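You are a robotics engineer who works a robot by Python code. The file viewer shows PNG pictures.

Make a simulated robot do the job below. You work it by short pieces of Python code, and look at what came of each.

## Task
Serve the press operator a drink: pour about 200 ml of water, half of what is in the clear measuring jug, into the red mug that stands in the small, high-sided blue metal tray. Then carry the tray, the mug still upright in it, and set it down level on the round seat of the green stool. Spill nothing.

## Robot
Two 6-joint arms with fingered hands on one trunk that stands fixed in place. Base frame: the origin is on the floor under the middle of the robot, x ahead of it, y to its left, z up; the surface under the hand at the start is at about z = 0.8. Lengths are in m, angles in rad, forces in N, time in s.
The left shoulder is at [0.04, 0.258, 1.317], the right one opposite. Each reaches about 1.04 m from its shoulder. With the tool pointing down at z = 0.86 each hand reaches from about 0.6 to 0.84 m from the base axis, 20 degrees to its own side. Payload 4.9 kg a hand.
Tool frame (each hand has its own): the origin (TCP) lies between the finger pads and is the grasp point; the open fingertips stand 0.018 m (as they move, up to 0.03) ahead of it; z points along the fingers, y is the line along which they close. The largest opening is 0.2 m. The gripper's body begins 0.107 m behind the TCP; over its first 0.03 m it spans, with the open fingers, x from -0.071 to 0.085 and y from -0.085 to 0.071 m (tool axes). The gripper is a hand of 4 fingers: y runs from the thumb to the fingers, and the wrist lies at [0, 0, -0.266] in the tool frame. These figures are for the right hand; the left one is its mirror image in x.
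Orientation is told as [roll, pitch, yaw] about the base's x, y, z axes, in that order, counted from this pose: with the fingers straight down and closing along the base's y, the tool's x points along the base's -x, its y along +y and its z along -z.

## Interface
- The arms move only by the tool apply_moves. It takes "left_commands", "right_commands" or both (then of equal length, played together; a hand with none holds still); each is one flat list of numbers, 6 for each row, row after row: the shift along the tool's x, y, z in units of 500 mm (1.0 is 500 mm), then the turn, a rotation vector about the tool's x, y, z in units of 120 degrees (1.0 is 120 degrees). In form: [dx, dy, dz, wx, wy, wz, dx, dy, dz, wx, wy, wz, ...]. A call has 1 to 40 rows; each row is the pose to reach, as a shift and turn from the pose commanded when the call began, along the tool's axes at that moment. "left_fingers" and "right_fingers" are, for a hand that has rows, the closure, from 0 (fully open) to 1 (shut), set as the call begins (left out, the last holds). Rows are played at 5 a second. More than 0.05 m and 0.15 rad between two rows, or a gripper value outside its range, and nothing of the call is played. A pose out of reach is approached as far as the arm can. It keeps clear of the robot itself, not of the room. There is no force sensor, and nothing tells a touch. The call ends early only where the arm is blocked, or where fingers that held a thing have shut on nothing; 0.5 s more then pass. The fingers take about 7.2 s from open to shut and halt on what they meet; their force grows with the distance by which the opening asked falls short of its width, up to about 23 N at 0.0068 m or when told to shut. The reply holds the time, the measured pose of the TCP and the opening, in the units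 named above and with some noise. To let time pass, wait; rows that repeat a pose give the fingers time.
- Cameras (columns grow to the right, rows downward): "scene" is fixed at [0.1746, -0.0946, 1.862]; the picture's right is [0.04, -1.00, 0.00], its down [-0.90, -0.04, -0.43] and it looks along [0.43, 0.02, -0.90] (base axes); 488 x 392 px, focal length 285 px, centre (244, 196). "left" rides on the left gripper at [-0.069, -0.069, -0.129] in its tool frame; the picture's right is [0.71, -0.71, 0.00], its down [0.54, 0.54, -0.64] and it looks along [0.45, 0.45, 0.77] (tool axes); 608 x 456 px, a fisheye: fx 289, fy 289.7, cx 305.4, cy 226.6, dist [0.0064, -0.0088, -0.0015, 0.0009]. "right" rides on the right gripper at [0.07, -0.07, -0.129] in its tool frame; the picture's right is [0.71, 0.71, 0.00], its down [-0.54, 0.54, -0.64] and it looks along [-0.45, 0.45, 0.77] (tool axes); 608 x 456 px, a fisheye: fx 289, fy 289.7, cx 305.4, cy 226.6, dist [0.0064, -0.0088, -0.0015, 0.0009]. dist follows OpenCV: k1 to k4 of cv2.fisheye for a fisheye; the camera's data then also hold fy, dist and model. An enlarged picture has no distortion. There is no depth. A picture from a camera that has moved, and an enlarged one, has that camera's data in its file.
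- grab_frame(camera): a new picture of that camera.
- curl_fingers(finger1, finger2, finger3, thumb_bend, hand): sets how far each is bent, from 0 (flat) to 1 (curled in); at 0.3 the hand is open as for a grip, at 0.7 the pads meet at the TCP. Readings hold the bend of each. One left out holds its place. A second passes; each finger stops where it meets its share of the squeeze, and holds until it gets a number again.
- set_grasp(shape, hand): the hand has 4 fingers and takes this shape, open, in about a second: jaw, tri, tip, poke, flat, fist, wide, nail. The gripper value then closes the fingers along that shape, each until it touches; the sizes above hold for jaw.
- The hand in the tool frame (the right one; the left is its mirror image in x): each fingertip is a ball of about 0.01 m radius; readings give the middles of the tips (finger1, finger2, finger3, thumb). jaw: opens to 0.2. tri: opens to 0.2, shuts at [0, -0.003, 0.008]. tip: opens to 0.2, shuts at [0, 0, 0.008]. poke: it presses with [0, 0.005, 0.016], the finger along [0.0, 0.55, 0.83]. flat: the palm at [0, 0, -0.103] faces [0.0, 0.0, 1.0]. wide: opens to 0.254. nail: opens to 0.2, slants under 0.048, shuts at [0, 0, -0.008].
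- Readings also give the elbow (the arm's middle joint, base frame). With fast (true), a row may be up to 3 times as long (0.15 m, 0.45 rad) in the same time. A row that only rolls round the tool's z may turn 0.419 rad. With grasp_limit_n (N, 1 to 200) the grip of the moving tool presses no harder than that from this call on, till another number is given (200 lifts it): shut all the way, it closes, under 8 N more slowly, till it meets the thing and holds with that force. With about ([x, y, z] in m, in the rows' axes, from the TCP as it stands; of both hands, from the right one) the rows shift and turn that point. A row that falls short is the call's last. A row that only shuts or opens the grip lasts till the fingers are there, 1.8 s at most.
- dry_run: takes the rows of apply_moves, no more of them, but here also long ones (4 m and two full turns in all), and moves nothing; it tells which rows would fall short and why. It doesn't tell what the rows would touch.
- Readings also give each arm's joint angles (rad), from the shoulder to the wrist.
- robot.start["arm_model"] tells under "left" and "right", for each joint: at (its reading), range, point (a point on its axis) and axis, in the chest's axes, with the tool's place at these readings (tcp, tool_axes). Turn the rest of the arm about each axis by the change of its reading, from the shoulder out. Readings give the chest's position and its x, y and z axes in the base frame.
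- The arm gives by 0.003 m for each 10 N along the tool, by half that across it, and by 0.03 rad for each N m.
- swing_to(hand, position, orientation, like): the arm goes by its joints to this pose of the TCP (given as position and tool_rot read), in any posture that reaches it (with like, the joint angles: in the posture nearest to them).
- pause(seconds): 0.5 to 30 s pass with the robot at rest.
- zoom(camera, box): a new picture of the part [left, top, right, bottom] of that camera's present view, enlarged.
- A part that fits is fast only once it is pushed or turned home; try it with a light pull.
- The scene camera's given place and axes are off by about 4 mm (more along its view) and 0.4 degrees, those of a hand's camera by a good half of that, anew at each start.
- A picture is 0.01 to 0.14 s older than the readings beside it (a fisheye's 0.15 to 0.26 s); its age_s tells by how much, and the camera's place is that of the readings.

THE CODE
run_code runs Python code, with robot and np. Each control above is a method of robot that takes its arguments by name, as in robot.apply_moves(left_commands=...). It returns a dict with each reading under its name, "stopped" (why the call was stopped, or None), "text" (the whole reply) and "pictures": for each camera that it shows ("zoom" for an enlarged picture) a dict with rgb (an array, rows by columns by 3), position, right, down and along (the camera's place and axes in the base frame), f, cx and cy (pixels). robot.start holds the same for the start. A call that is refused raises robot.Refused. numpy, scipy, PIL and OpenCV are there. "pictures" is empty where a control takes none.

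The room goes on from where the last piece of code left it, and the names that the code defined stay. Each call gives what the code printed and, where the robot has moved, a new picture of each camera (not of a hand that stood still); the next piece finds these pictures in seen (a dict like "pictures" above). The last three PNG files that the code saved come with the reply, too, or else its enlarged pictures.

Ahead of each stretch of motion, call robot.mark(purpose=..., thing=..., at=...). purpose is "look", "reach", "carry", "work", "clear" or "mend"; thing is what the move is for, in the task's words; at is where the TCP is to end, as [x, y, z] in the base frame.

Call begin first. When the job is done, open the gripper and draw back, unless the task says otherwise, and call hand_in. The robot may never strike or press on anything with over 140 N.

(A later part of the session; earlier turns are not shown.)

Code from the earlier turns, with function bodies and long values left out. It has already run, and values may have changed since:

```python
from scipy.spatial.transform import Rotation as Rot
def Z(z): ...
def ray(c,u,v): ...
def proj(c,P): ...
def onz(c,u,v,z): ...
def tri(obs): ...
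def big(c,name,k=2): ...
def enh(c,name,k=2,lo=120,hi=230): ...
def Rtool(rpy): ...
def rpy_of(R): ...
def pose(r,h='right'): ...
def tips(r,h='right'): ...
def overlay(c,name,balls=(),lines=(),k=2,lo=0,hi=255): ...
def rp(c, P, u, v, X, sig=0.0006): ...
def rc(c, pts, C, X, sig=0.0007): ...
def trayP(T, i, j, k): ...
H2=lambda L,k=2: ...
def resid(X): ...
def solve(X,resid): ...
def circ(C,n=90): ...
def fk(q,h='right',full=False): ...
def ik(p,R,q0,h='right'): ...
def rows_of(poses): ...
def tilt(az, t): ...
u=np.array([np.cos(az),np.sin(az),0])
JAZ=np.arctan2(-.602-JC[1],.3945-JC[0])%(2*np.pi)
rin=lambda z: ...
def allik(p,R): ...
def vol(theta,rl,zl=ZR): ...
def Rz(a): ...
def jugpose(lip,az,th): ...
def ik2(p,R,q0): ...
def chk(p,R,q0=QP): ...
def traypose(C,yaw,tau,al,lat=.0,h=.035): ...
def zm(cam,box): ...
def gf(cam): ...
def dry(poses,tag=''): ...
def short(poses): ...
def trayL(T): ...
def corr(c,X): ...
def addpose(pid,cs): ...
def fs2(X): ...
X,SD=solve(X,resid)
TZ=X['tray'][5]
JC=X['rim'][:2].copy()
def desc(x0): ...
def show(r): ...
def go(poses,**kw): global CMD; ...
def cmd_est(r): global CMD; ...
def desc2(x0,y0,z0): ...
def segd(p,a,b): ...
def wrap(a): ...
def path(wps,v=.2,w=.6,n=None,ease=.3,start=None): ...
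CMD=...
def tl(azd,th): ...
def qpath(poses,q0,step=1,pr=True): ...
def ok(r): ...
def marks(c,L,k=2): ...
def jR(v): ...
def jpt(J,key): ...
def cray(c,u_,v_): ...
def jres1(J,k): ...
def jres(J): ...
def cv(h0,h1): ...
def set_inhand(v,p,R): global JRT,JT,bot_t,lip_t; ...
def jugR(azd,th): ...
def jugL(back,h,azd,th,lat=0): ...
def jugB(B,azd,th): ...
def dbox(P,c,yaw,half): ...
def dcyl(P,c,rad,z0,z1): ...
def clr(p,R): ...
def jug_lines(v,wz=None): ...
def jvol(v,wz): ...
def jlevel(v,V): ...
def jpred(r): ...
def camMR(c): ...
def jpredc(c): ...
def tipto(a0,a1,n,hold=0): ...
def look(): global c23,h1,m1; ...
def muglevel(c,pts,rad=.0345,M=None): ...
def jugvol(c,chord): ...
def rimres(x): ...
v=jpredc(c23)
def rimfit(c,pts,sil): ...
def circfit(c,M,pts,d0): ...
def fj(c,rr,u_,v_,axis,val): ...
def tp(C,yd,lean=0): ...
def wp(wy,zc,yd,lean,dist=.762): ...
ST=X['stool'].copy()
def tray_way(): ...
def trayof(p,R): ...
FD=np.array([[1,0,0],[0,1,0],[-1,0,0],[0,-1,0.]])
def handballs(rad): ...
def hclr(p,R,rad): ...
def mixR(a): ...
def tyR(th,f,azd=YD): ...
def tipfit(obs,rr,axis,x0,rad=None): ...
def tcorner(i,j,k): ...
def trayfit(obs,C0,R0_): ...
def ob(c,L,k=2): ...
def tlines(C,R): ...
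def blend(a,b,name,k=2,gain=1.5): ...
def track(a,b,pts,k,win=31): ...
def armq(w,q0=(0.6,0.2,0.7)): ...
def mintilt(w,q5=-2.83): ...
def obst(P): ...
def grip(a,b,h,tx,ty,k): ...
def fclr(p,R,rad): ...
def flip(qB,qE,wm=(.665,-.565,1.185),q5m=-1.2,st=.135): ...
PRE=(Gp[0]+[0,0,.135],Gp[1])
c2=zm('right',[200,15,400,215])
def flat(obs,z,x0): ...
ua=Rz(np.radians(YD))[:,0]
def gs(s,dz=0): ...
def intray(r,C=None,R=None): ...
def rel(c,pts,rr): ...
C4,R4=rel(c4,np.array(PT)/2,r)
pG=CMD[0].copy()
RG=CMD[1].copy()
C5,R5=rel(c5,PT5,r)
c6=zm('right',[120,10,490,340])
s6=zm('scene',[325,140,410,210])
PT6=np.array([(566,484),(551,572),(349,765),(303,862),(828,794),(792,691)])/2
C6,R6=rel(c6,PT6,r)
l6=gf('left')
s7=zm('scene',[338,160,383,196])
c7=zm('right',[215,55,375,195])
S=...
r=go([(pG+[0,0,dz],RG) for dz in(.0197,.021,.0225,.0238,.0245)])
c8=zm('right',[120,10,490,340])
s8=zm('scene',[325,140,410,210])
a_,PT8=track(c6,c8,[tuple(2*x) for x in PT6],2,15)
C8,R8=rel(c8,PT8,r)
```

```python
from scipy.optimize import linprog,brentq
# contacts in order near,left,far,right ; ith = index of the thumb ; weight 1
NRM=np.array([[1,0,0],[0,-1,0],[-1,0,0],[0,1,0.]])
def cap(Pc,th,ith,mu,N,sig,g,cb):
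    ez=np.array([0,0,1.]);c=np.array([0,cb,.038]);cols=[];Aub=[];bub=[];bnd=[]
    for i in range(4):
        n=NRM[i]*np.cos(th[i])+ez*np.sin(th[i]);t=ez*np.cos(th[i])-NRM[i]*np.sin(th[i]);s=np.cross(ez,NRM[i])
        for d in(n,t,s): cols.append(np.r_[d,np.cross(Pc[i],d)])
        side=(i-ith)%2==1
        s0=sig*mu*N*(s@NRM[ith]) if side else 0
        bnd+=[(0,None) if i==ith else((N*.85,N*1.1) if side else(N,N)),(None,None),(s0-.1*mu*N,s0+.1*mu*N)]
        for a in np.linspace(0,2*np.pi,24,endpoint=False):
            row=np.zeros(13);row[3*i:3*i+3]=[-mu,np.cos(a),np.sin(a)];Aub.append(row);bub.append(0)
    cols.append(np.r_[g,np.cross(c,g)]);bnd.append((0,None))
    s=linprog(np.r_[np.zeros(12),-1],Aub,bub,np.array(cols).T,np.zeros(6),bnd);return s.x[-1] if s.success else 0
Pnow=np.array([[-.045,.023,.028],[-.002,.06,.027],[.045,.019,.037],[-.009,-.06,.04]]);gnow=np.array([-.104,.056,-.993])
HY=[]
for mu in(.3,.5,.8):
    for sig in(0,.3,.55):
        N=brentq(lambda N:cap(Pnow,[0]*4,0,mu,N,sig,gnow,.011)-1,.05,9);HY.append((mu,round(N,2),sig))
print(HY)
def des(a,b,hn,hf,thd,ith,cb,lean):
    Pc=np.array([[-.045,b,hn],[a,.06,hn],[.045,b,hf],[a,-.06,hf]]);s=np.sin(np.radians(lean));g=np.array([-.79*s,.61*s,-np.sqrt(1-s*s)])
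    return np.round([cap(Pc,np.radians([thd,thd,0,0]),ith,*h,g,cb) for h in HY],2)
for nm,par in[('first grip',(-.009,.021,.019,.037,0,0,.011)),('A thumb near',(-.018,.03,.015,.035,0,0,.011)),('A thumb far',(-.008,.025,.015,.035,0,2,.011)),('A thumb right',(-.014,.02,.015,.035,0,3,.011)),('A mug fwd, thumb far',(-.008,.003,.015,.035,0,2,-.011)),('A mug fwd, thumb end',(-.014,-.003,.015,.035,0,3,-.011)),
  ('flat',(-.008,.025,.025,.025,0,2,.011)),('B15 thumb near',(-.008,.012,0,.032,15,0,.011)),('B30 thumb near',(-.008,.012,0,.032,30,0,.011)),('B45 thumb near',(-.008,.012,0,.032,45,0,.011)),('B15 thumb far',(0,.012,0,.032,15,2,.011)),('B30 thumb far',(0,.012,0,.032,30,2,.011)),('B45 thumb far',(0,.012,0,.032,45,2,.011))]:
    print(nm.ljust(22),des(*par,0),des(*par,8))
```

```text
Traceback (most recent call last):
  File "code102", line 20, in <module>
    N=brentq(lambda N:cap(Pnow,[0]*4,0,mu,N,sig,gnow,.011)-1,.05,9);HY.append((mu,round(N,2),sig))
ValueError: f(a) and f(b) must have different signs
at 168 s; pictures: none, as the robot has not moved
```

```python
def cap(Pc,th,ith,mu,N,sig,g,cb):
    ez=np.array([0,0,1.]);c=np.array([0,cb,.038]);cols=[];Aub=[];bub=[];bnd=[]
    for i in range(4):
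        n=NRM[i]*np.cos(th[i])+ez*np.sin(th[i]);t=ez*np.cos(th[i])-NRM[i]*np.sin(th[i]);s=np.cross(ez,NRM[i])
        for d in(n,t,s): cols.append(np.r_[d,np.cross(Pc[i],d)])
        side=(i-ith)%2==1
        s0=sig*mu*N*(s@NRM[ith]) if side else 0;w=.15 if side else .35
        bnd+=[(0,None) if i==ith else((N*.6,N*1.1) if side else(N*.95,N)),(None,None),(s0-w*mu*N,s0+w*mu*N)]
        for a in np.linspace(0,2*np.pi,24,endpoint=False):
            row=np.zeros(13);row[3*i:3*i+3]=[-mu,np.cos(a),np.sin(a)];Aub.append(row);bub.append(0)
    cols.append(np.r_[g,np.cross(c,g)]);bnd.append((0,None))
    s=linprog(np.r_[np.zeros(12),-1],Aub,bub,np.array(cols).T,np.zeros(6),bnd);return s.x[-1] if s.success else 0
HY=[]
for mu in(.3,.5,.8):
    for sig in(.15,.4,.65):
        for N in np.geomspace(.15,6,150):
            if cap(Pnow,[0]*4,0,mu,N,sig,gnow,.011)>=1: HY.append((mu,round(float(N),2),sig));break
print(HY)
def des(a,b,hn,hf,thd,ith,cb,lean):
    Pc=np.array([[-.045,b,hn],[a,.06,hn],[.045,b,hf],[a,-.06,hf]]);s=np.sin(np.radians(lean));g=np.array([-.79*s,.61*s,-np.sqrt(1-s*s)])
    return np.round([cap(Pc,np.radians([thd,thd,0,0]),ith,*h,g,cb) for h in HY],1)
for nm,par in[('first grip',(-.009,.021,.019,.037,0,0,.011)),('A thumb near',(-.018,.03,.015,.035,0,0,.011)),('A thumb far',(-.008,.025,.015,.035,0,2,.011)),('A thumb right',(-.014,.02,.015,.035,0,3,.011)),('A mug fwd, thumb far',(-.008,.003,.015,.035,0,2,-.011)),('A mug fwd, thumb end',(-.014,-.003,.015,.035,0,3,-.011)),
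  ('flat',(-.008,.025,.025,.025,0,2,.011)),('B15 thumb near',(-.008,.012,0,.032,15,0,.011)),('B30 thumb near',(-.008,.012,0,.032,30,0,.011)),('B45 thumb near',(-.008,.012,0,.032,45,0,.011)),('B15 thumb far',(0,.012,0,.032,15,2,.011)),('B30 thumb far',(0,.012,0,.032,30,2,.011)),('B45 thumb far',(0,.012,0,.032,45,2,.011))]:
    print(nm.ljust(22),des(*par,0),des(*par,8))
```

```text
[(0.3, 1.14, 0.15), (0.3, 1.29, 0.4), (0.3, 1.54, 0.65), (0.5, 0.53, 0.15), (0.5, 0.62, 0.4), (0.5, 0.81, 0.65), (0.8, 0.32, 0.15), (0.8, 0.36, 0.4), (0.8, 0.56, 0.65)]
first grip             [0.7 0.6 0.6 0.8 0.8 0.7 0.9 0.8 0.6] [0.7 0.7 0.6 0.9 0.9 0.8 1.1 1.  0.9]
A thumb near           [0.7 0.7 0.5 0.9 0.9 0.8 1.  1.  0. ] [0.7 0.7 0.6 1.  1.  0.9 1.  1.1 1.1]
A thumb far            [0.6 0.7 0.7 0.8 0.9 1.  1.  0.9 0. ] [0.6 0.7 0.7 0.8 0.9 0.9 0.9 0.7 0. ]
A thumb right          [0.6 0.7 0.8 0.8 1.  1.2 1.  1.  0.8] [0.6 0.7 0.8 0.8 0.9 1.1 0.9 0.8 0.7]
A mug fwd, thumb far   [0.8 0.9 1.  1.  1.2 1.3 1.  0.9 1. ] [0.8 0.9 1.  1.  1.1 1.2 0.9 0.8 0.9]
A mug fwd, thumb end   [0.8 0.9 1.  1.  1.  1.  1.  0.8 0.8] [0.8 0.9 1.  1.  0.9 0.9 0.9 0.7 0.7]
flat                   [1.3 1.3 1.3 1.  1.  0.9 1.  0.8 0. ] [1.2 1.3 1.2 0.9 0.9 0.8 0.8 0.7 0. ]
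B15 thumb near         [1.4 1.4 1.4 1.2 1.2 1.1 1.2 1.  1. ] [1.5 1.5 1.4 1.3 1.3 1.3 1.3 1.3 1.3]
B30 thumb near         [2.5 2.7 3.1 1.5 1.7 2.1 1.2 1.3 1.5] [2.7 3.  3.4 1.7 1.9 2.3 1.3 1.4 2.1]
B45 thumb near         [2.5 2.8 3.2 1.5 1.7 2.1 1.2 1.3 1.9] [2.7 3.  3.4 1.6 1.8 2.2 1.3 1.4 2. ]
B15 thumb far          [1.3 1.4 1.7 1.  1.2 1.3 1.  0.9 1. ] [1.3 1.4 1.7 1.  1.2 1.2 0.9 0.8 0.7]
B30 thumb far          [2.3 2.5 2.7 1.4 1.4 1.6 1.1 1.  1.3] [2.2 2.3 2.6 1.2 1.3 1.5 0.9 0.9 0.7]
B45 thumb far          [2.3 2.5 2.8 1.3 1.4 1.6 1.  1.  1.2] [2.2 2.3 2.6 1.2 1.3 1.5 0.9 0.8 0.9]
at 168 s; pictures: none, as the robot has not moved
```

```python
print(X['e_right'],X['e_scene'])
p2=np.array([0.7458,-0.5481,0.9575]);R2=Rot.from_rotvec([-0.0041,-0.005,-0.0016]).as_matrix()@PRE[1]
overlay(corr(c2,X),'a.png',[(p2+R2@np.array(t),.01) for t in([0.0375,0.0011,0.0074],[-0.0001,-0.0829,0.0078])],k=2,hi=200)
c9=zm('right',[185,70,410,200])
overlay(corr(c9,X),'b.png',[(P_,.01) for P_ in tips(r)],k=2,hi=160)
s9=zm('scene',[338,160,383,196]);overlay(corr(s9,X),'c.png',[(P_,.01) for P_ in tips(r)],lines=tlines(C8,R8),k=2,hi=230)
```

```text
[ 0.0012  0.0016 -0.0015  0.0038  0.0006 -0.0016] [-0.0026  0.0031  0.003  -0.005   0.0003  0.0096]
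at 168 s; pictures: a.png, b.png, c.png
```

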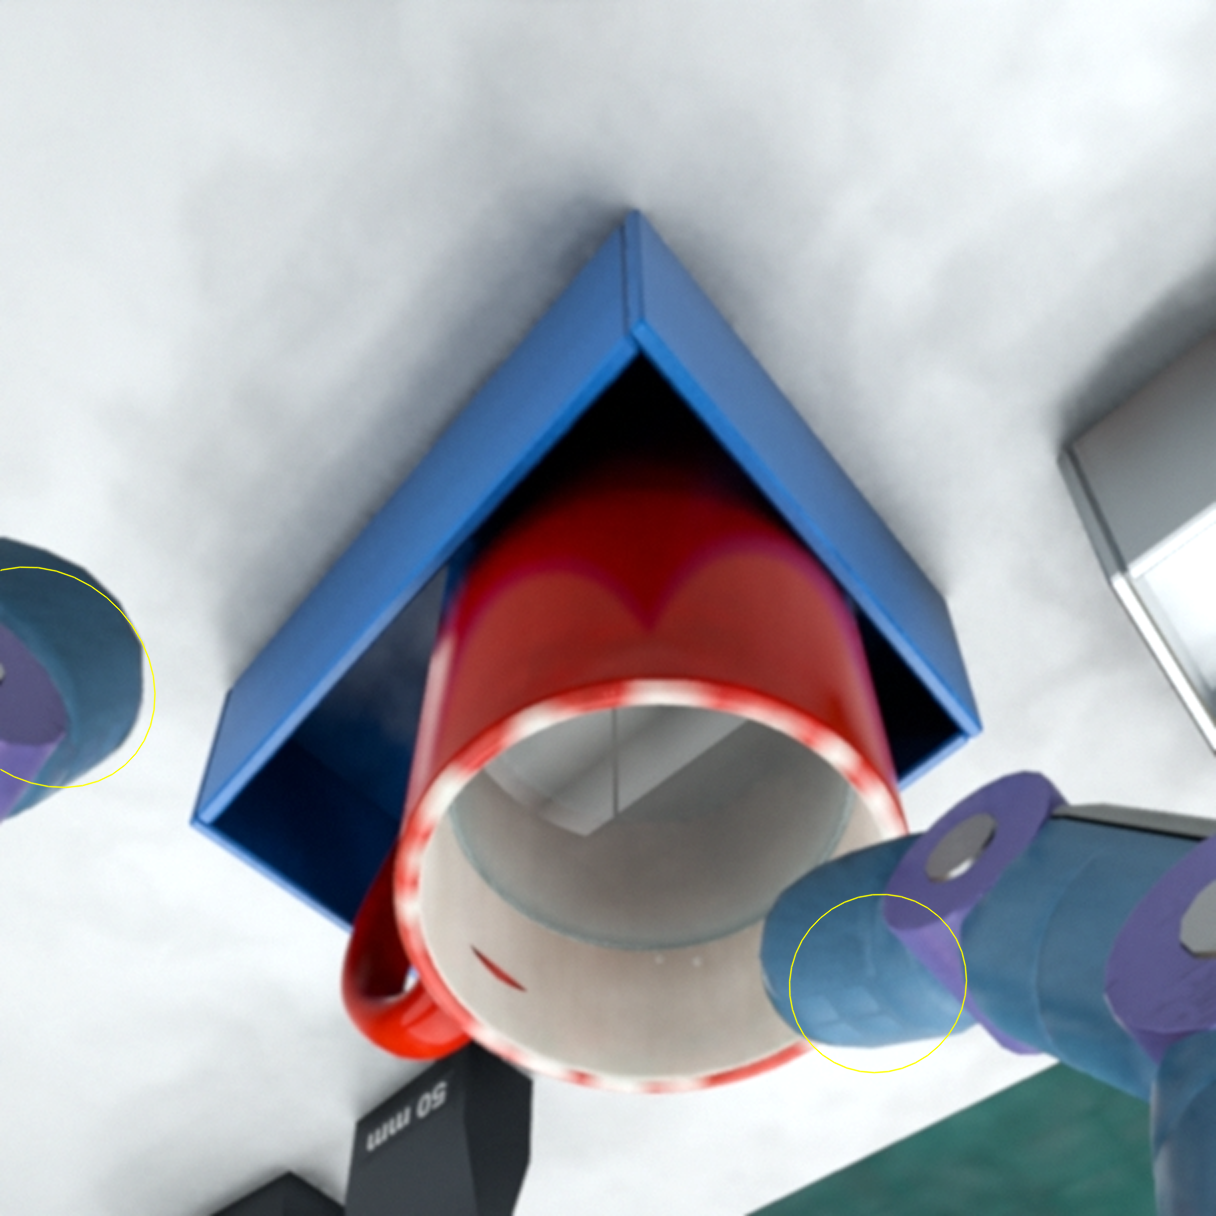

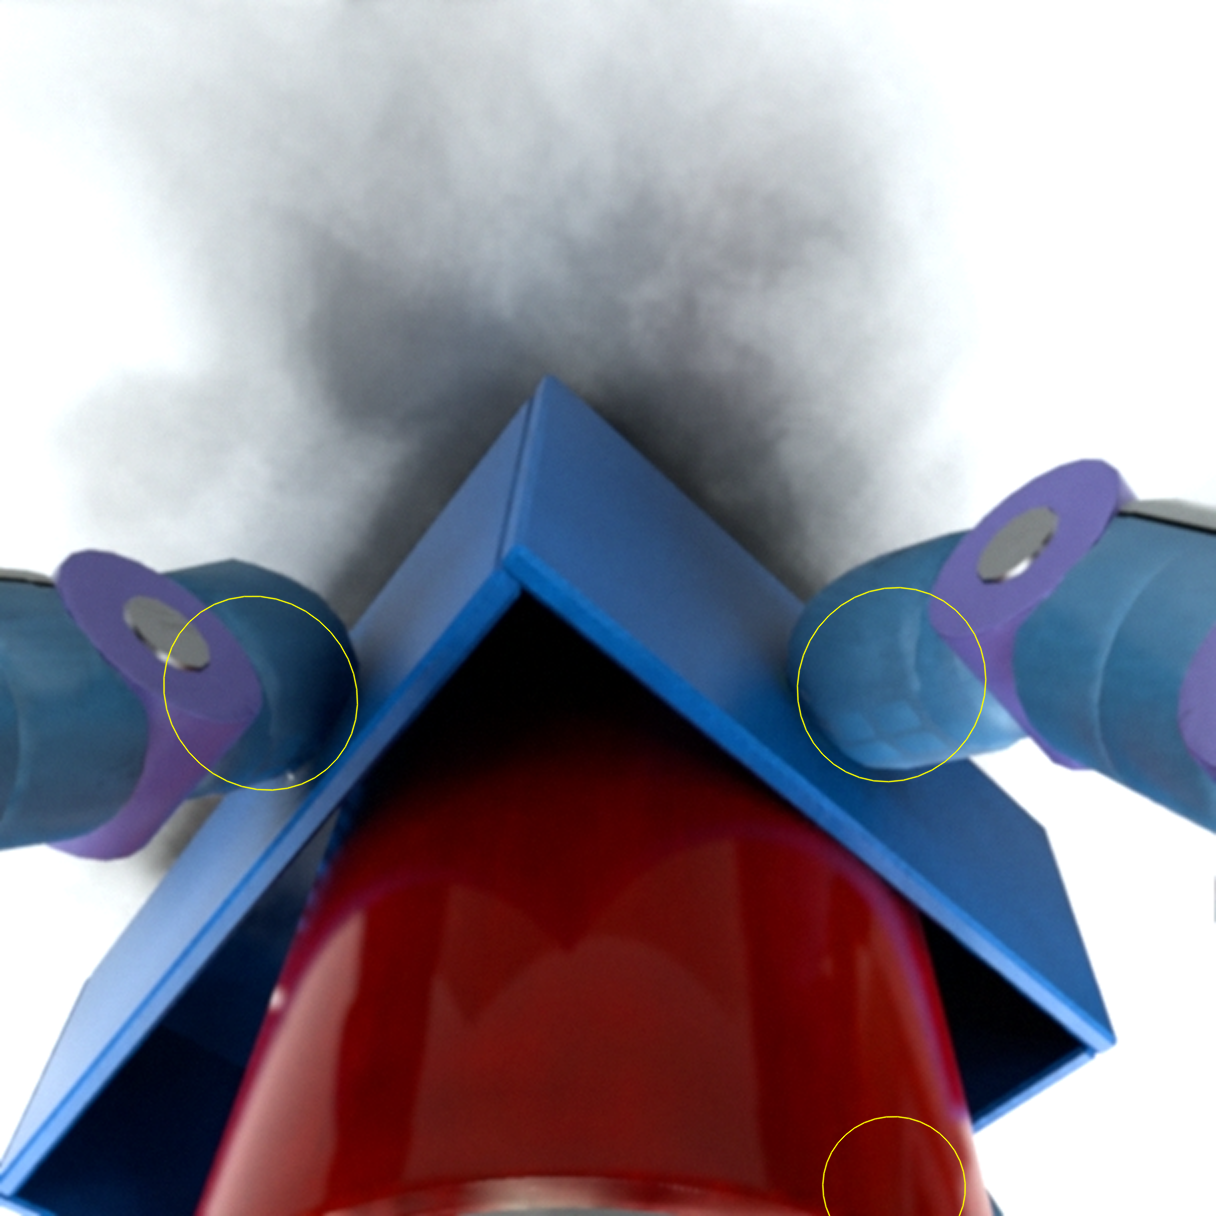

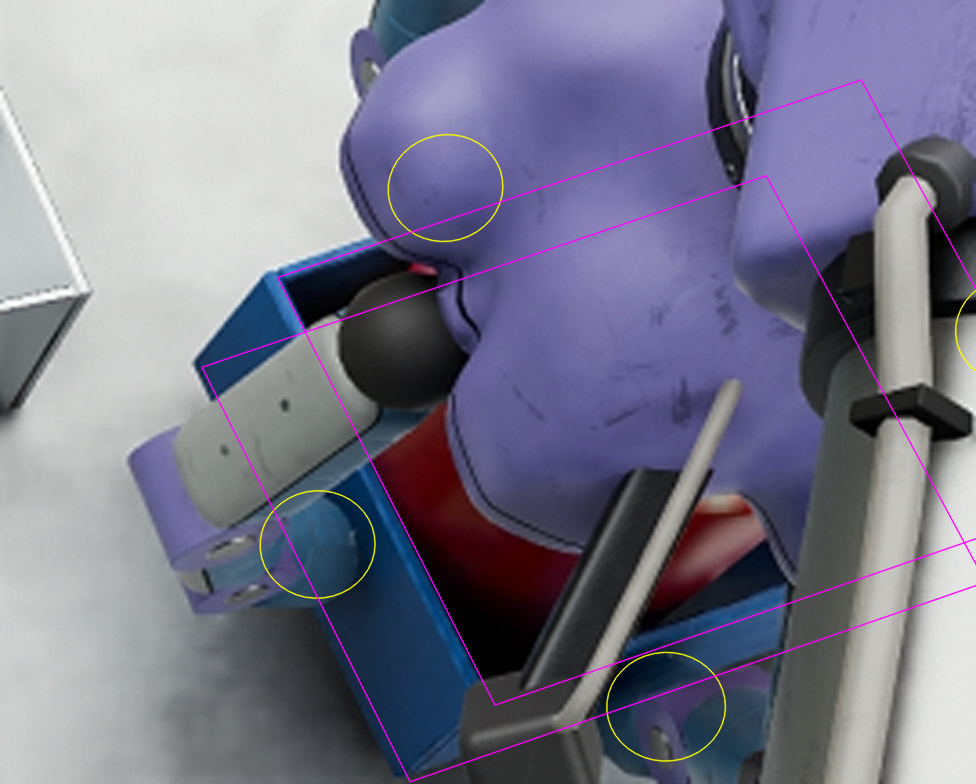

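```python
p_,R_=pose(r);GP=R8.T@(p_-C8);GR=R8.T@R_;GPa,GRa=GP.copy(),GR.copy()
E0=np.array([.879,-.268,TZ]);E1=np.array([.058,-.429,TZ]);ed=(E0-E1)/np.linalg.norm(E0-E1);en=np.array([-ed[1],ed[0],0])
CE=E0+ed*(.62-.879)/ed[0]-.034*en;print(CE,en)
ZB=.7968
def trayclr(p,R):
    Rt=R@GR.T;C=p-Rt@GP;t=np.linspace(-1,1,9);Pq=np.array([C+Rt@tcorner(i,j,k) for k in(0,1) for i,j in[(x,s) for x in t for s in(-1,1)]+[(s,x) for x in t for s in(-1,1)]])
    D=np.c_[obst(Pq)[:,2:4],dcyl(Pq,JC,.0605,TZ,.941),dbox(Pq,np.r_[JC+.016*ua[:2],.87],JAZ,np.array([.089,.009,.075]))];return np.round(D.min(0)*1000)
for mid in([(.722,-.552,14),(.675,-.48,-5),(.645,-.41,-24)],[(.715,-.555,12),(.668,-.485,-8),(.642,-.41,-26)],[(.715,-.555,18),(.668,-.485,5),(.642,-.41,-18)],[(.72,-.55,5),(.67,-.485,-18),(.642,-.41,-32)]):
    W=[tp([x,y,ZB+.006],yd) for x,y,yd in mid]+[tp([CE[0]+.002,CE[1]-.008,ZB+.005],-38)]
    P=path(W,v=.08,w=.35,ease=.35)
    print(len(P),np.min([hclr(p,R,[.048,.049,.086,.057]) for p,R in P],0)[2:],np.min([trayclr(*a) for a in P],0),short(P))
qpath(P,r['right_joint angles'],pr=False)
```

```text
[ 0.6265 -0.3522  0.7949] [-0.1924  0.9813  0.    ]
25 [18. 67. 24. 93. 49.] [ 24.  46. 102.  59.] every row is in reach
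24 [27. 67. 24. 87. 42.] [28. 46. 95. 50.] every row is in reach
28 [24. 67. 24. 77. 32.] [ 28.  46. 100.  56.] every row is in reach
28 [ 30.  67.  24. 100.  55.] [19. 46. 93. 49.] every row is in reach
min [ 0.5361  0.1078  0.      0.7818  0.7686 -2.4085 -0.0381  0.      0.6445] 
max [ 0.8306  0.4228  0.      1.343   0.8959 -1.7285  1.5768  0.      0.7378]
at 168 s; pictures: scene
```

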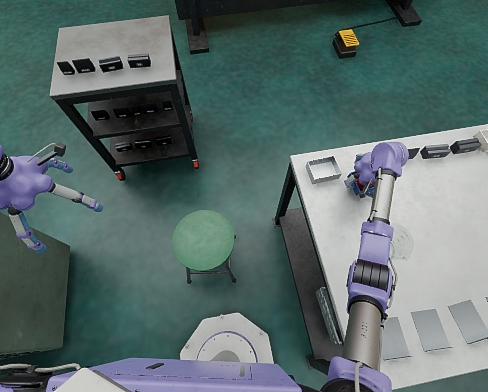

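```python
def gripB(a,b,hn,hf,hl=None):
    hl=hn if hl is None else hl
    ty=(hf-hl)/.137;hc=hl+ty*(.068-b);tx=(hc-hn)/(.053+a)
    z=np.array([tx,-ty,-1.]);z/=np.linalg.norm(z)
    R=tilt(np.arctan2(z[1],z[0]),np.arccos(-z[2]))@Rz(-np.pi/2)@Rtool([0,0,0]);p=np.array([a,b,hc])-.011*z
    rad=[]
    for d,low in zip(FD,(1,0,0,1)):
        u=R@d;i=int(abs(u[1])>abs(u[0]));rad.append((np.sign(u[i])*([.0547,.07][i]-.002*low)-[a,b][i])/u[i])
    return p,R,np.array(rad)
for par in[(-.006,.014,-.006,.03),(-.008,.018,-.006,.031),(-.004,.02,-.006,.032),(-.01,.02,-.006,.028),(-.01,.012,-.006,.026)]:
    p,R,rad=gripB(*par);print(par,rad,round(np.degrees(np.arccos(-R[2,2])),1),round(np.degrees(np.arctan2(R[1,2],R[0,2])),1));print(np.round([p+R@(d*a+[0,0,.011]) for d,a in zip(FD,rad)],4).tolist());print(*fclr(p,R,rad)[:3])
mid=[(.715,-.555,12),(.668,-.485,-8),(.642,-.41,-26)]
W=[tp([x,y,ZB+.006],yd) for x,y,yd in mid]+[tp([CE[0]+.002,CE[1]-.010,ZB+.005],-38)]
P=path(W,v=.075,w=.33,ease=.35)
GP,GR,rad=gripB(-.008,.018,-.006,.031)
Bp=tp([CE[0],CE[1],ZB],-38);print(ik2(*Bp,[.5,.1,0,1.3,.8,-2.3,1.5]))
W2=[Bp,tp([.66,-.27,.82],-10),tp([.66,-.17,.74],30),tp([.61,-.1,.6],70),tp(*wp(-.115,ST[2]+.004,108,0,.765))]
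P2=path(W2,v=.3,w=1.2,start=P[-1],n=24);Q=qpath(P2,[.5,.1,0,1.3,.8,-2.3,1.5],step=3);print(short(P[2::3]+P2))
GP,GR=GPa.copy(),GRa.copy()
```

```text
(-0.006, 0.014, -0.006, 0.03) [0.0557 0.0633 0.0867 0.0487] 21.8 -41.0
[[-0.004, 0.068, -0.0054], [0.0547, 0.0162, 0.0259], [-0.0091, -0.07, 0.0293], [-0.0527, 0.0123, -0.0055]]
[ 2. -1. 14.  4. 26.] [80. 51.  7. 55. 54.] [-1. -1. -2. -1. 63.]
(-0.008, 0.018, -0.006, 0.031) [0.0517 0.0653 0.091  0.0466] 22.0 -42.0
[[-0.0061, 0.068, -0.0054], [0.0547, 0.0204, 0.0257], [-0.0113, -0.07, 0.0303], [-0.0527, 0.0163, -0.0055]]
[ 2. -1. 11.  4. 26.] [80. 53.  7. 57. 56.] [-1. -1. -3. -1. 64.]
(-0.004, 0.02, -0.006, 0.032) [0.0497 0.0607 0.0932 0.0504] 21.2 -45.6
[[-0.0023, 0.068, -0.0055], [0.0547, 0.0221, 0.0227], [-0.0072, -0.07, 0.0314], [-0.0527, 0.0183, -0.0054]]
[ 2.  4.  8.  4. 27.] [80. 54.  3. 58. 56.] [-1. -1. -4. -1. 64.]
(-0.01, 0.02, -0.006, 0.028) [0.0494 0.067  0.0926 0.0442] 20.4 -41.9
[[-0.0085, 0.068, -0.0056], [0.0547, 0.0221, 0.0233], [-0.0129, -0.07, 0.0274], [-0.0527, 0.0186, -0.0056]]
[ 2. -1. 10.  4. 26.] [80. 54.  8. 58. 55.] [-1. -1. -5. -1. 65.]
(-0.01, 0.012, -0.006, 0.026) [0.0574 0.0675 0.0841 0.0446] 21.0 -37.5
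[[-0.0082, 0.068, -0.0054], [0.0547, 0.0142, 0.0263], [-0.0127, -0.07, 0.0254], [-0.0527, 0.0106, -0.0056]]
[ 2. -5. 18.  4. 25.] [80. 50. 11. 54. 53.] [-1. -1. -2. -1. 64.]
(array([ 0.4162, -0.0578,  0.    ,  1.4163,  0.3265, -2.1827,  1.3528]), 0.0)
0 [ 0.6438 -0.3478  0.841 ] [ 0.5347  0.1098  0.      1.3436  0.8714 -2.4051  1.5731  0.      0.6444]
3 [ 0.6336 -0.3391  0.821 ] [ 0.4546 -0.003   0.      1.3932  0.4892 -2.2634  1.4394  0.      0.6335]
6 [ 0.6466 -0.2772  0.8313] [ 0.3926 -0.1577  0.      1.4819  0.2099 -2.0827  1.0166  0.      0.6132]
9 [ 0.649  -0.1989  0.8111] [ 0.2871 -0.275   0.      1.553   0.1005 -1.8316  0.3906  0.      0.5961]
12 [ 0.6324 -0.1436  0.7309] [ 0.1736 -0.2766  0.      1.4941  0.1477 -1.532  -0.213   0.      0.6102]
15 [ 0.5887 -0.1054  0.6227] [ 0.1075 -0.2147  0.      1.3129  0.3076 -1.269  -0.8454  0.      0.6507]
18 [ 0.5489 -0.0559  0.5218] [ 0.1996 -0.1941  0.      0.9249  0.4178 -1.0406 -1.4296  0.      0.7191]
21 [ 0.5279 -0.0266  0.4697] [ 0.3618 -0.1938  0.      0.5267  0.4567 -0.8426 -1.7579  0.      0.7613]
min [ 0.1075 -0.2884  0.      0.4672  0.0927 -2.4051 -1.7938  0.      0.5961] 
max [ 0.5347  0.1098  0.      1.553   0.8714 -0.8122  1.5731  0.      0.765 ]
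 no clear posture reaches the last pose from here)
at 168 s; pictures: scene
```

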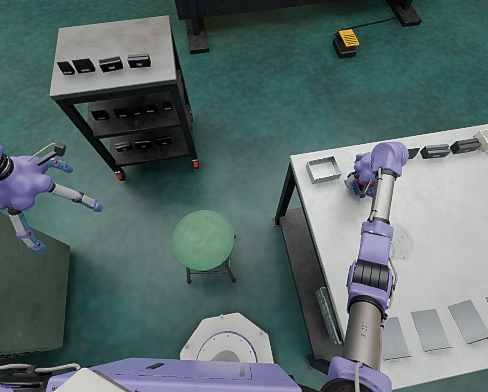

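```python
def reach(q):
    q=np.array(q,float);qm=q.copy();qm[0]=.8;qm[1]=.1;qm[3]=.7;qm[4:]=[.6,-1.4,-.8];qn=q.copy();qn[1]=-.05;qn[3]=.6
    t=robot.dry_run(right_commands=rows_of([fk(qm),fk(qn),fk(q)]))['text'].split('\nright fingertips')[0];return t
LIM=[]
for q1 in(.2,.3,.4,.45,.5,.55,.6,.8):
    lo,hi=-.41,-.06
    for i in range(8):
        m=(lo+hi)/2;t=reach([q1,m,0,.3,.4,-.8,-1.7])
        if 'every row' in t: hi=m
        else: lo=m;tb=t
    w=fk([q1,hi,0,.3,.4,-.8,-1.7],full=True)[2][5];LIM.append((q1,hi));print(q1,round(hi,3),w,round(np.linalg.norm(w[:2]-ST[:2]),4),tb[:230])
```

```text
0.2 -0.156 [ 0.3063 -0.1397  0.6019] 0.3965 right hand would fall short: row 3 (row 3: the arm would meet the robot's body; short by 0.005 m and 0.0 rad; no clear posture reaches the last pose from here)
0.3 -0.153 [ 0.3764 -0.1417  0.6318] 0.3514 right hand would fall short: row 3 (row 3: the arm would meet the robot's body; short by 0.004 m and 0.0 rad; another posture of the arm reaches the last pose)
0.4 -0.178 [ 0.442  -0.1232  0.6717] 0.2996 right hand would fall short: row 3 (row 3: the arm would meet the robot's body; short by 0.018 m and 0.017 rad; another posture of the arm reaches the last pose)
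0.45 -0.195 [ 0.4726 -0.1099  0.6948] 0.2736 right hand would fall short: row 3 (row 3: the arm would meet the robot's body; short by 0.014 m and 0.017 rad; another posture of the arm reaches the last pose)
0.5 -0.213 [ 0.5019 -0.0966  0.7196] 0.2499 right hand would fall short: row 3 (row 3: the arm would meet the robot's body; short by 0.014 m and 0.017 rad; another posture of the arm reaches the last pose)
0.55 -0.231 [ 0.5296 -0.0834  0.746 ] 0.2287 right hand would fall short: row 3 (row 3: the arm would meet the robot's body; short by 0.023 m and 0.035 rad; another posture of the arm reaches the last pose)
0.6 -0.246 [ 0.556  -0.0722  0.7734] 0.2121 right hand would fall short: row 3 (row 3: the arm would meet the robot's body; short by 0.012 m and 0.017 rad; another posture of the arm reaches the last pose)
0.8 -0.302 [ 0.6454 -0.0311  0.8948] 0.177 right hand would fall short: row 3 (row 3: the arm would meet the robot's body; short by 0.013 m and 0.017 rad; another posture of the arm reaches the last pose)
at 168 s; pictures: scene
```

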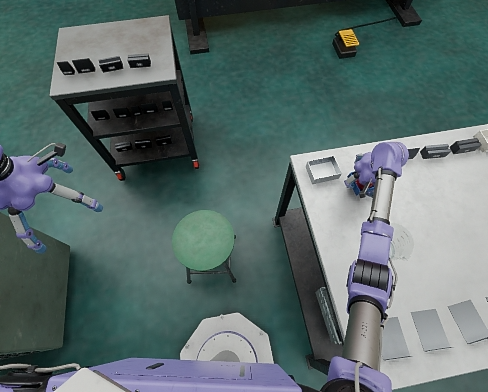

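```python
print(len(P),short(P))
print('lowest corner on the way',min(min((p-(R@GR.T)@GP+(R@GR.T)@tcorner(i,j,0))[2] for i in(-1,1) for j in(-1,1)) for p,R in P))
robot.mark(purpose='mend',thing='blue metal tray to the table edge, for a grip under its bottom',at=[float(x) for x in P[-1][0]])
r=go(P)
def look(prev,pts,win=15):
    c=zm('right',[120,10,490,340]);a_,pt=track(prev,c,[tuple(2*x) for x in pts],2,win);C,R=rel(c,pt,r)
    print([round(float((C+R@tcorner(i,j,0))[2]),4) for i,j in((-1,1),(-1,-1),(1,1),(1,-1))]);return c,pt,C,R
c10,PT10,C10,R10=look(c8,PT8)
EL=np.array([E0+(E1-E0)*t for t in np.linspace(0,.7,30)])
u,v=proj(corr(gf('scene'),X),C10)[0];s10=zm('scene',[u-40,v-38,u+45,v+30])
overlay(corr(c10,X),'a.png',lines=tlines(C10,R10)+[EL[6:21]],k=2,hi=190);overlay(corr(s10,X),'b.png',lines=tlines(C10,R10)+[EL],k=2)
```

```text
26 every row is in reach
lowest corner on the way 0.8017999999999998
t 173.8 stopped None p [ 0.6437 -0.3497  0.8419] err [-0.359  -1.7484  0.4466] roterr [ 0.0011 -0.0009  0.0034] 
 q [0.536, 0.112, 0.0, 1.346, 0.883, -2.412, 1.574] w 0.1032 bend [0.55, 0.54, 0.4, 0.5] 
 tips [[0.0481, -0.0093, 0.0071], [0.0015, 0.0504, 0.0063], [-0.0859, -0.0076, 0.0073], [-0.0002, -0.0567, 0.0064]]
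tray [ 0.6332 -0.3422  0.8079] roll,pitch,yaw [ 10.3542  22.0394 -47.5077] res 31.57
[[-0.0087, 0.0513, 0.0104], [0.0465, 0.0184, 0.0504], [0.0001, -0.0757, 0.0521], [-0.0485, -0.0032, 0.0059]]
 hand in tray [-0.0011  0.0091  0.0351] z [ 0.4561 -0.2505 -0.854 ]
[0.8347, 0.8147, 0.8012, 0.7812]
at 174 s; pictures: scene, right, a.png, b.png
```

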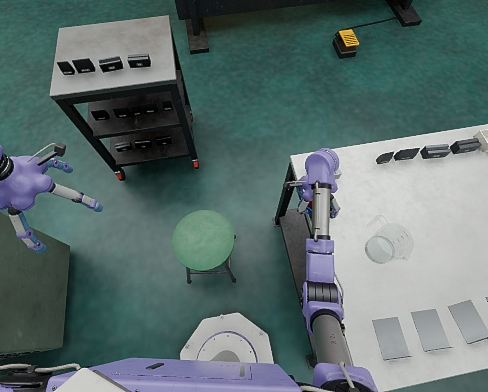

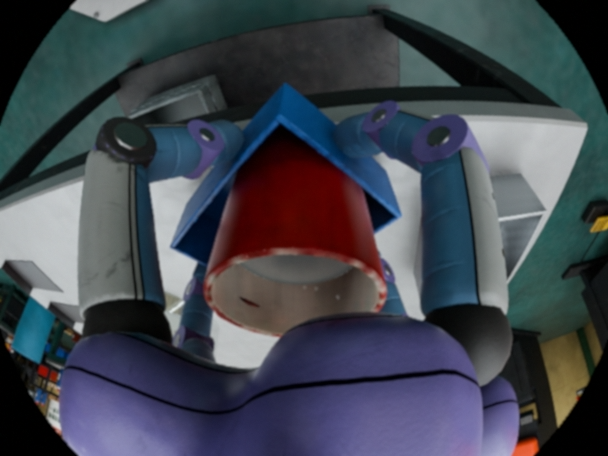

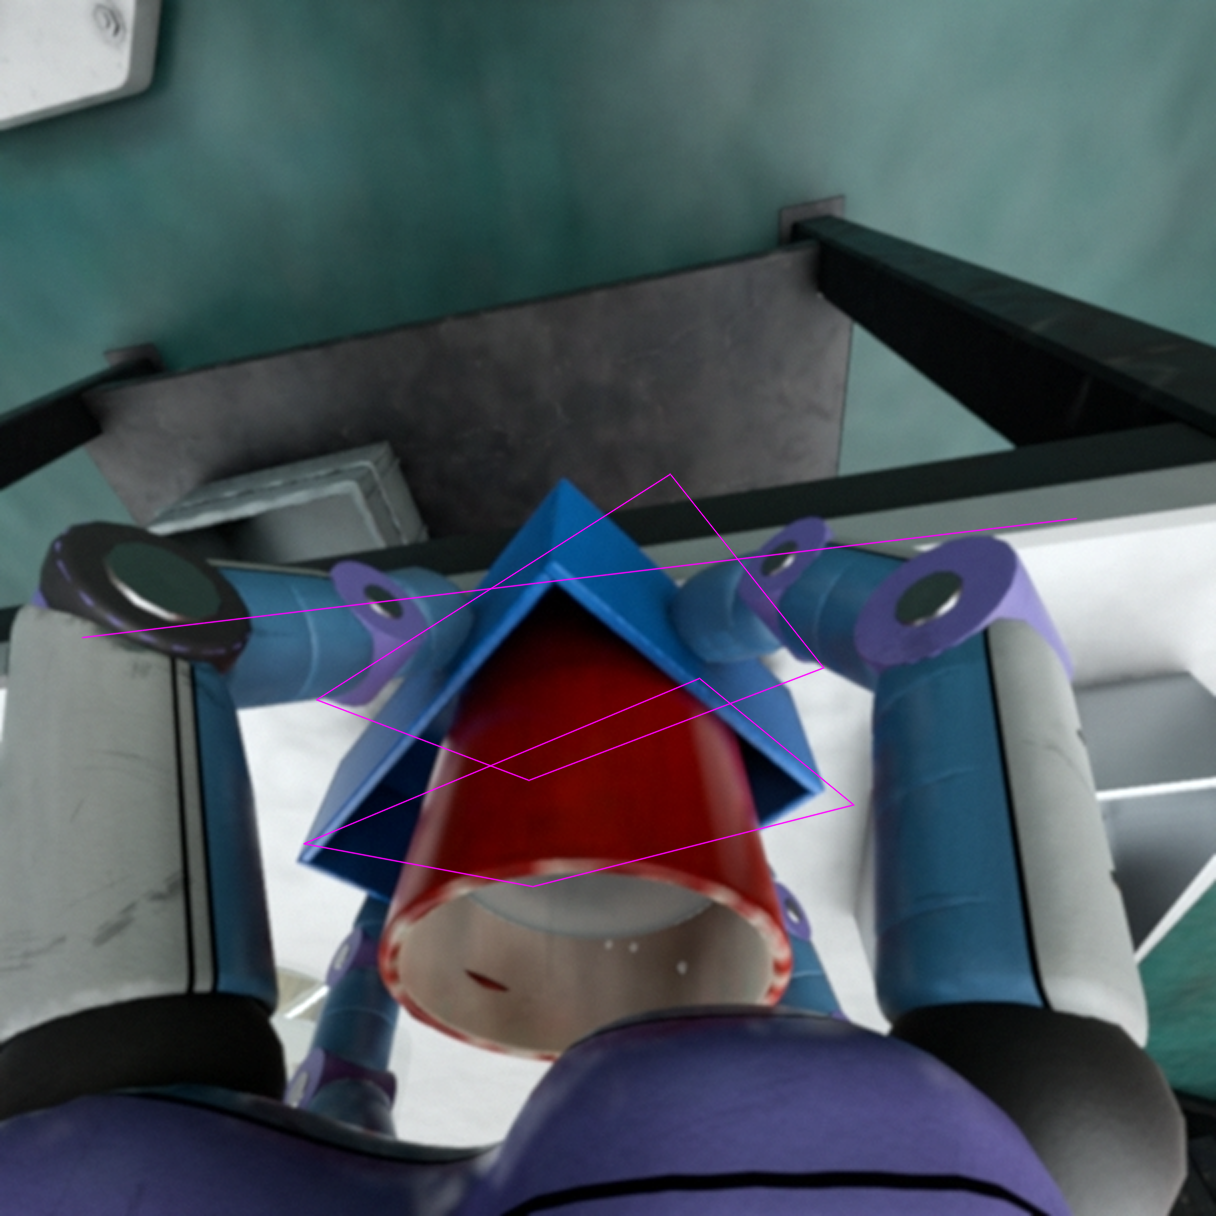

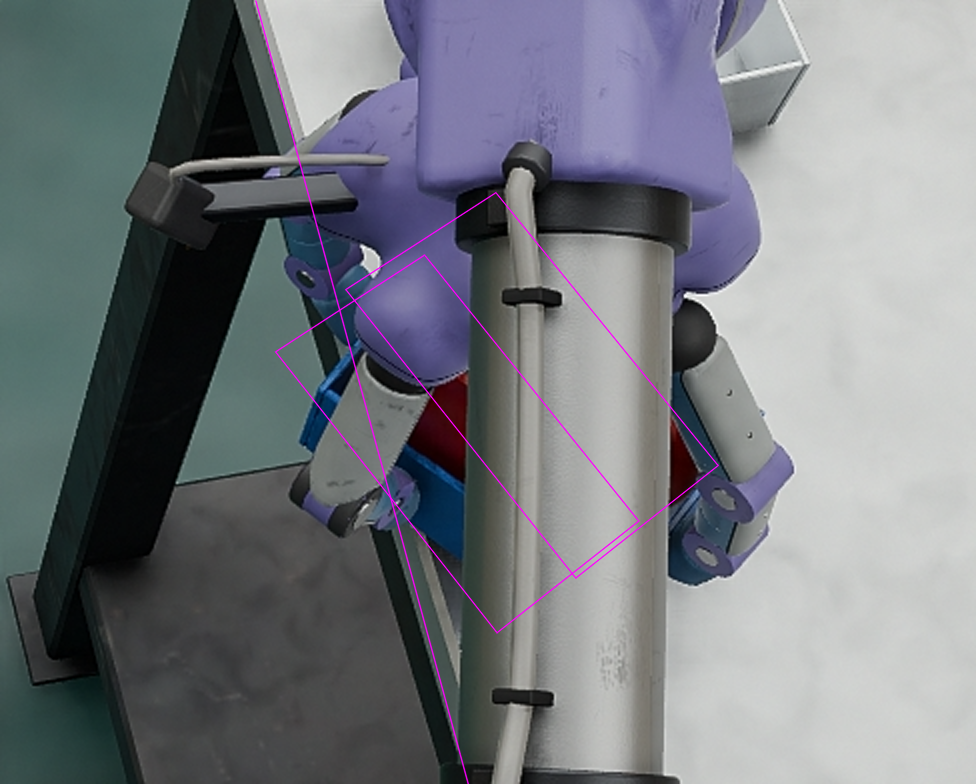

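```python
PT10=np.array([(563,477),(548,564),(347,762),(298,860),(826,790),(790,688)])/2
C10,R10=rel(c10,PT10,r)
eA=zm('right',[0,120,180,280]);eB=zm('right',[420,60,600,200]);eS=zm('scene',[280,145,345,200]);eS2=zm('scene',[300,290,380,392])
for c,n in((eA,'a.png'),(eB,'b.png'),(eS,'c.png')):
    overlay(corr(c,X),n,k=2,hi=230)
```

```text
tray [ 0.6275 -0.3629  0.8033] roll,pitch,yaw [ -0.7174   0.0569 -37.9717] res 0.62
[[-0.0009, 0.0676, 0.0268], [0.0553, 0.0178, 0.0365], [-0.0081, -0.0657, 0.0387], [-0.0513, 0.0224, 0.0279]]
 hand in tray [0.0046 0.0199 0.0389] z [ 0.075  -0.0942 -0.9927]
at 174 s; pictures: a.png, b.png, c.png
```

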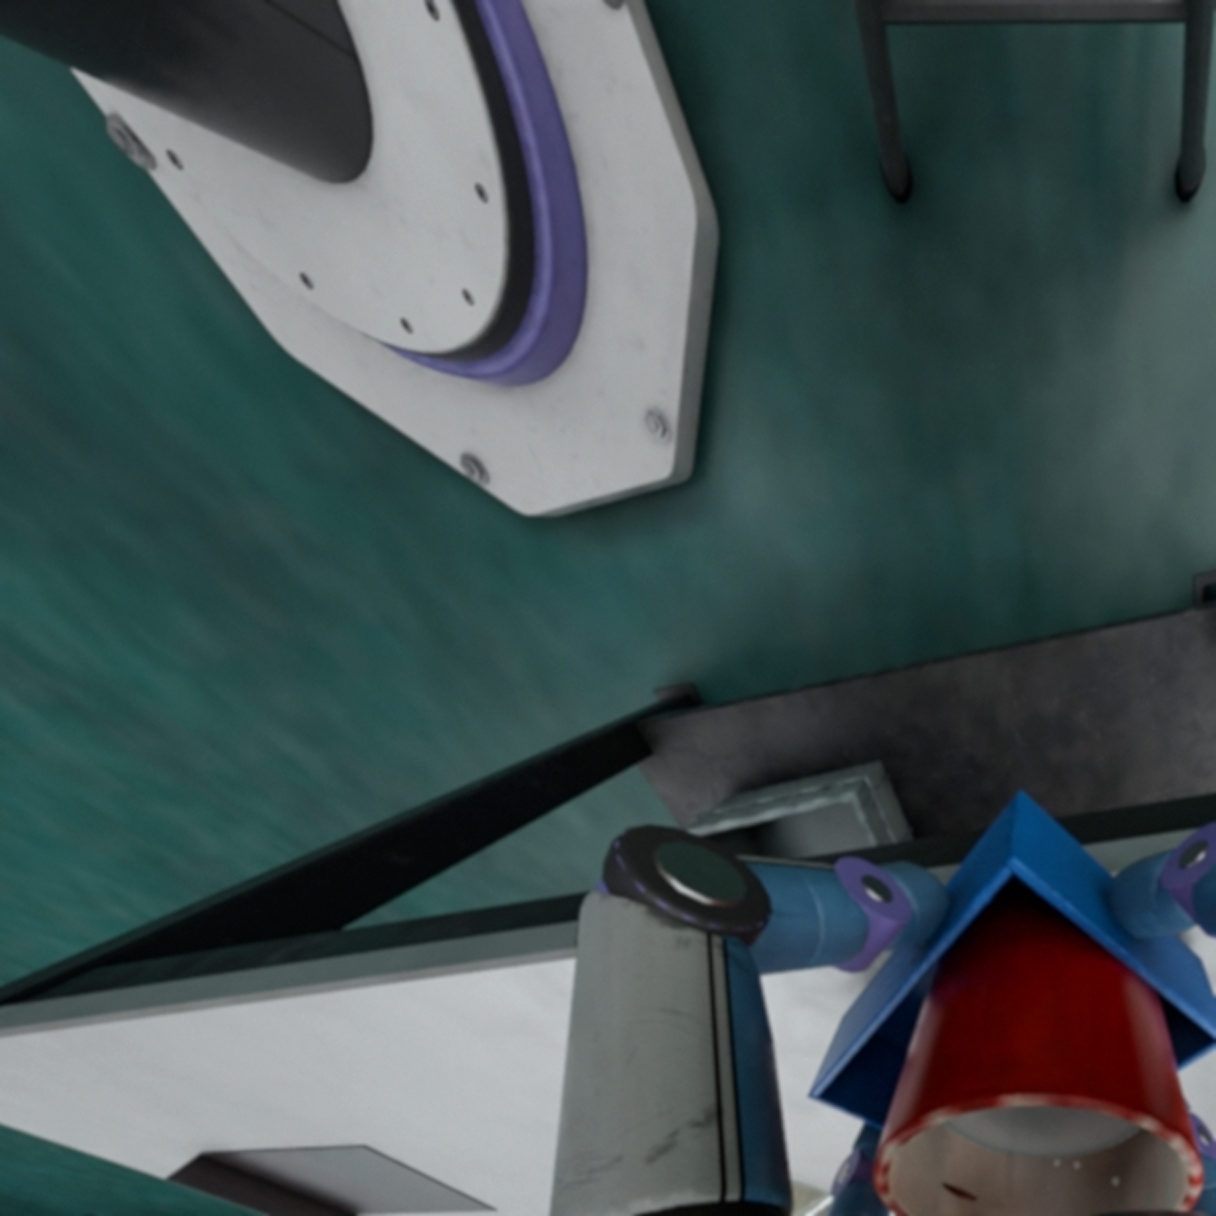

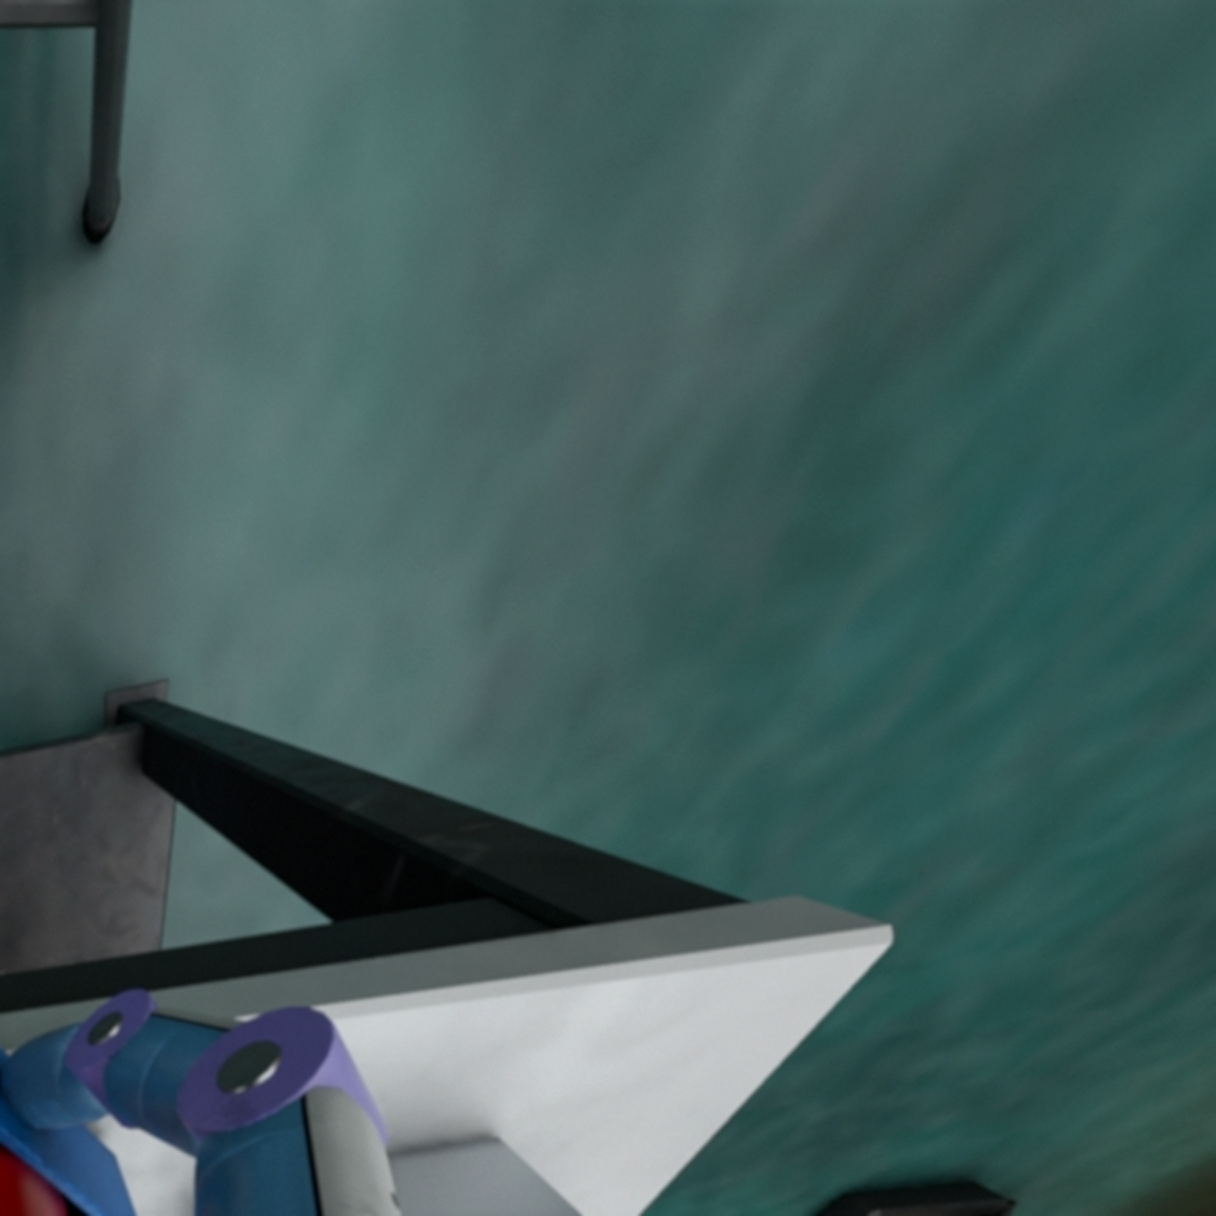

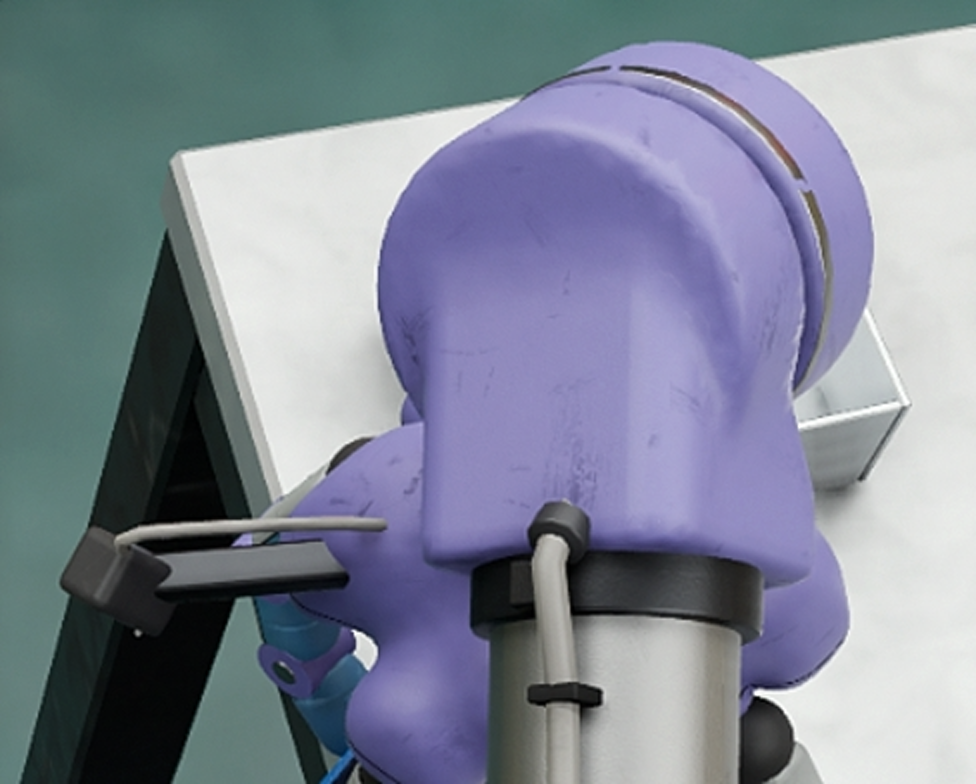

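```python
def eoff(c,u,v,z): Pq=onz(corr(c,X),u/2,v/2,z);return round(Pq[0],3),round((Pq-E0)@en*1000,1)
print('flat edge, hand',[eoff(c,u,v,ZB) for c,u,v in[(eA,572,958),(eA,200,1010),(eB,335,1023),(eB,600,984),(eB,888,944)]])
print('outer edge, hand',[eoff(c,u,v,ZB-.004) for c,u,v in[(eA,572,947),(eB,320,1007),(eB,600,967),(eB,886,927)]])
print('flat edge, scene',[eoff(eS,u,v,TZ) for u,v in[(181,155),(282,492)]],'outer',[eoff(eS,u,v,TZ-.004) for u,v in[(171,162),(271,500)]])
print('centre',(C10-E0)@en,'com',(C10+R10@[0,.011,0]-E0)@en,'mug',(C10+R10@[0,.0175,0]-E0)@en)
```

```text
flat edge, hand [(np.float64(0.447), np.float64(-12.8)), (np.float64(0.255), np.float64(-18.0)), (np.float64(0.749), np.float64(-6.4)), (np.float64(0.811), np.float64(-4.1)), (np.float64(0.872), np.float64(-2.4))]
outer edge, hand [(np.float64(0.446), np.float64(-10.2)), (np.float64(0.745), np.float64(-3.3)), (np.float64(0.812), np.float64(-1.5)), (np.float64(0.873), np.float64(0.0))]
flat edge, scene [(np.float64(0.877), np.float64(-1.5)), (np.float64(0.759), np.float64(-4.2))] outer [(np.float64(0.877), np.float64(1.0)), (np.float64(0.758), np.float64(-1.5))]
centre -0.044713631541718424 com -0.037507120367240035 mug -0.033248727400502845
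at 174 s; pictures: none, as the robot has not moved
```

```python
Pa=onz(corr(eA,X),572/2,958/2,ZB);Pb=onz(corr(eB,X),335/2,1023/2,ZB);ed=(Pb-Pa)/np.linalg.norm(Pb-Pa);en=np.array([-ed[1],ed[0],0]);EF=Pa
def edge(Pq): return np.round((np.array(Pq)-EF)@en*1000,1)
Rn=Rz(np.radians(1.3))@CMD[1]
P=path([(CMD[0]+.0045*en-[0,0,.002],Rn),(CMD[0]+.005*en-[0,0,.0085],Rn)],v=.012,ease=.35)
r=go(P)
c11,PT11,C11,R11=look(c10,PT10)
print('edge: centre',edge(C11),'com',edge(C11+R11@[0,.011,0]),'mug',edge(C11+R11@[0,.0175,0]))
overlay(corr(c11,X),'a.png',lines=tlines(C11,R11),k=2,hi=190)
```

```text
t 175.5 stopped None p [ 0.6421 -0.3437  0.8357] err [-0.8951 -0.6339  2.7466] roterr [ 0.0044 -0.0063 -0.0011] 
 q [0.524, 0.105, 0.0, 1.349, 0.857, -2.381, 1.541] w 0.1032 bend [0.55, 0.54, 0.39, 0.5] 
 tips [[0.0469, -0.0089, 0.0071], [0.0019, 0.0498, 0.0065], [-0.0853, -0.0078, 0.0076], [-0.0002, -0.0567, 0.0064]]
tray [ 0.6266 -0.3578  0.7959] roll,pitch,yaw [  0.8066   0.4885 -37.0722] res 1.04
[[-0.0017, 0.0673, 0.0266], [0.0537, 0.0196, 0.0375], [-0.0091, -0.0639, 0.0406], [-0.0523, 0.0233, 0.028]]
 hand in tray [0.0035 0.0211 0.0395] z [ 0.0851 -0.1146 -0.9898]
[0.7971, 0.7954, 0.7964, 0.7947]
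edge: centre -30.4 com -23.2 mug -19.0
at 176 s; pictures: scene, right, a.png
```

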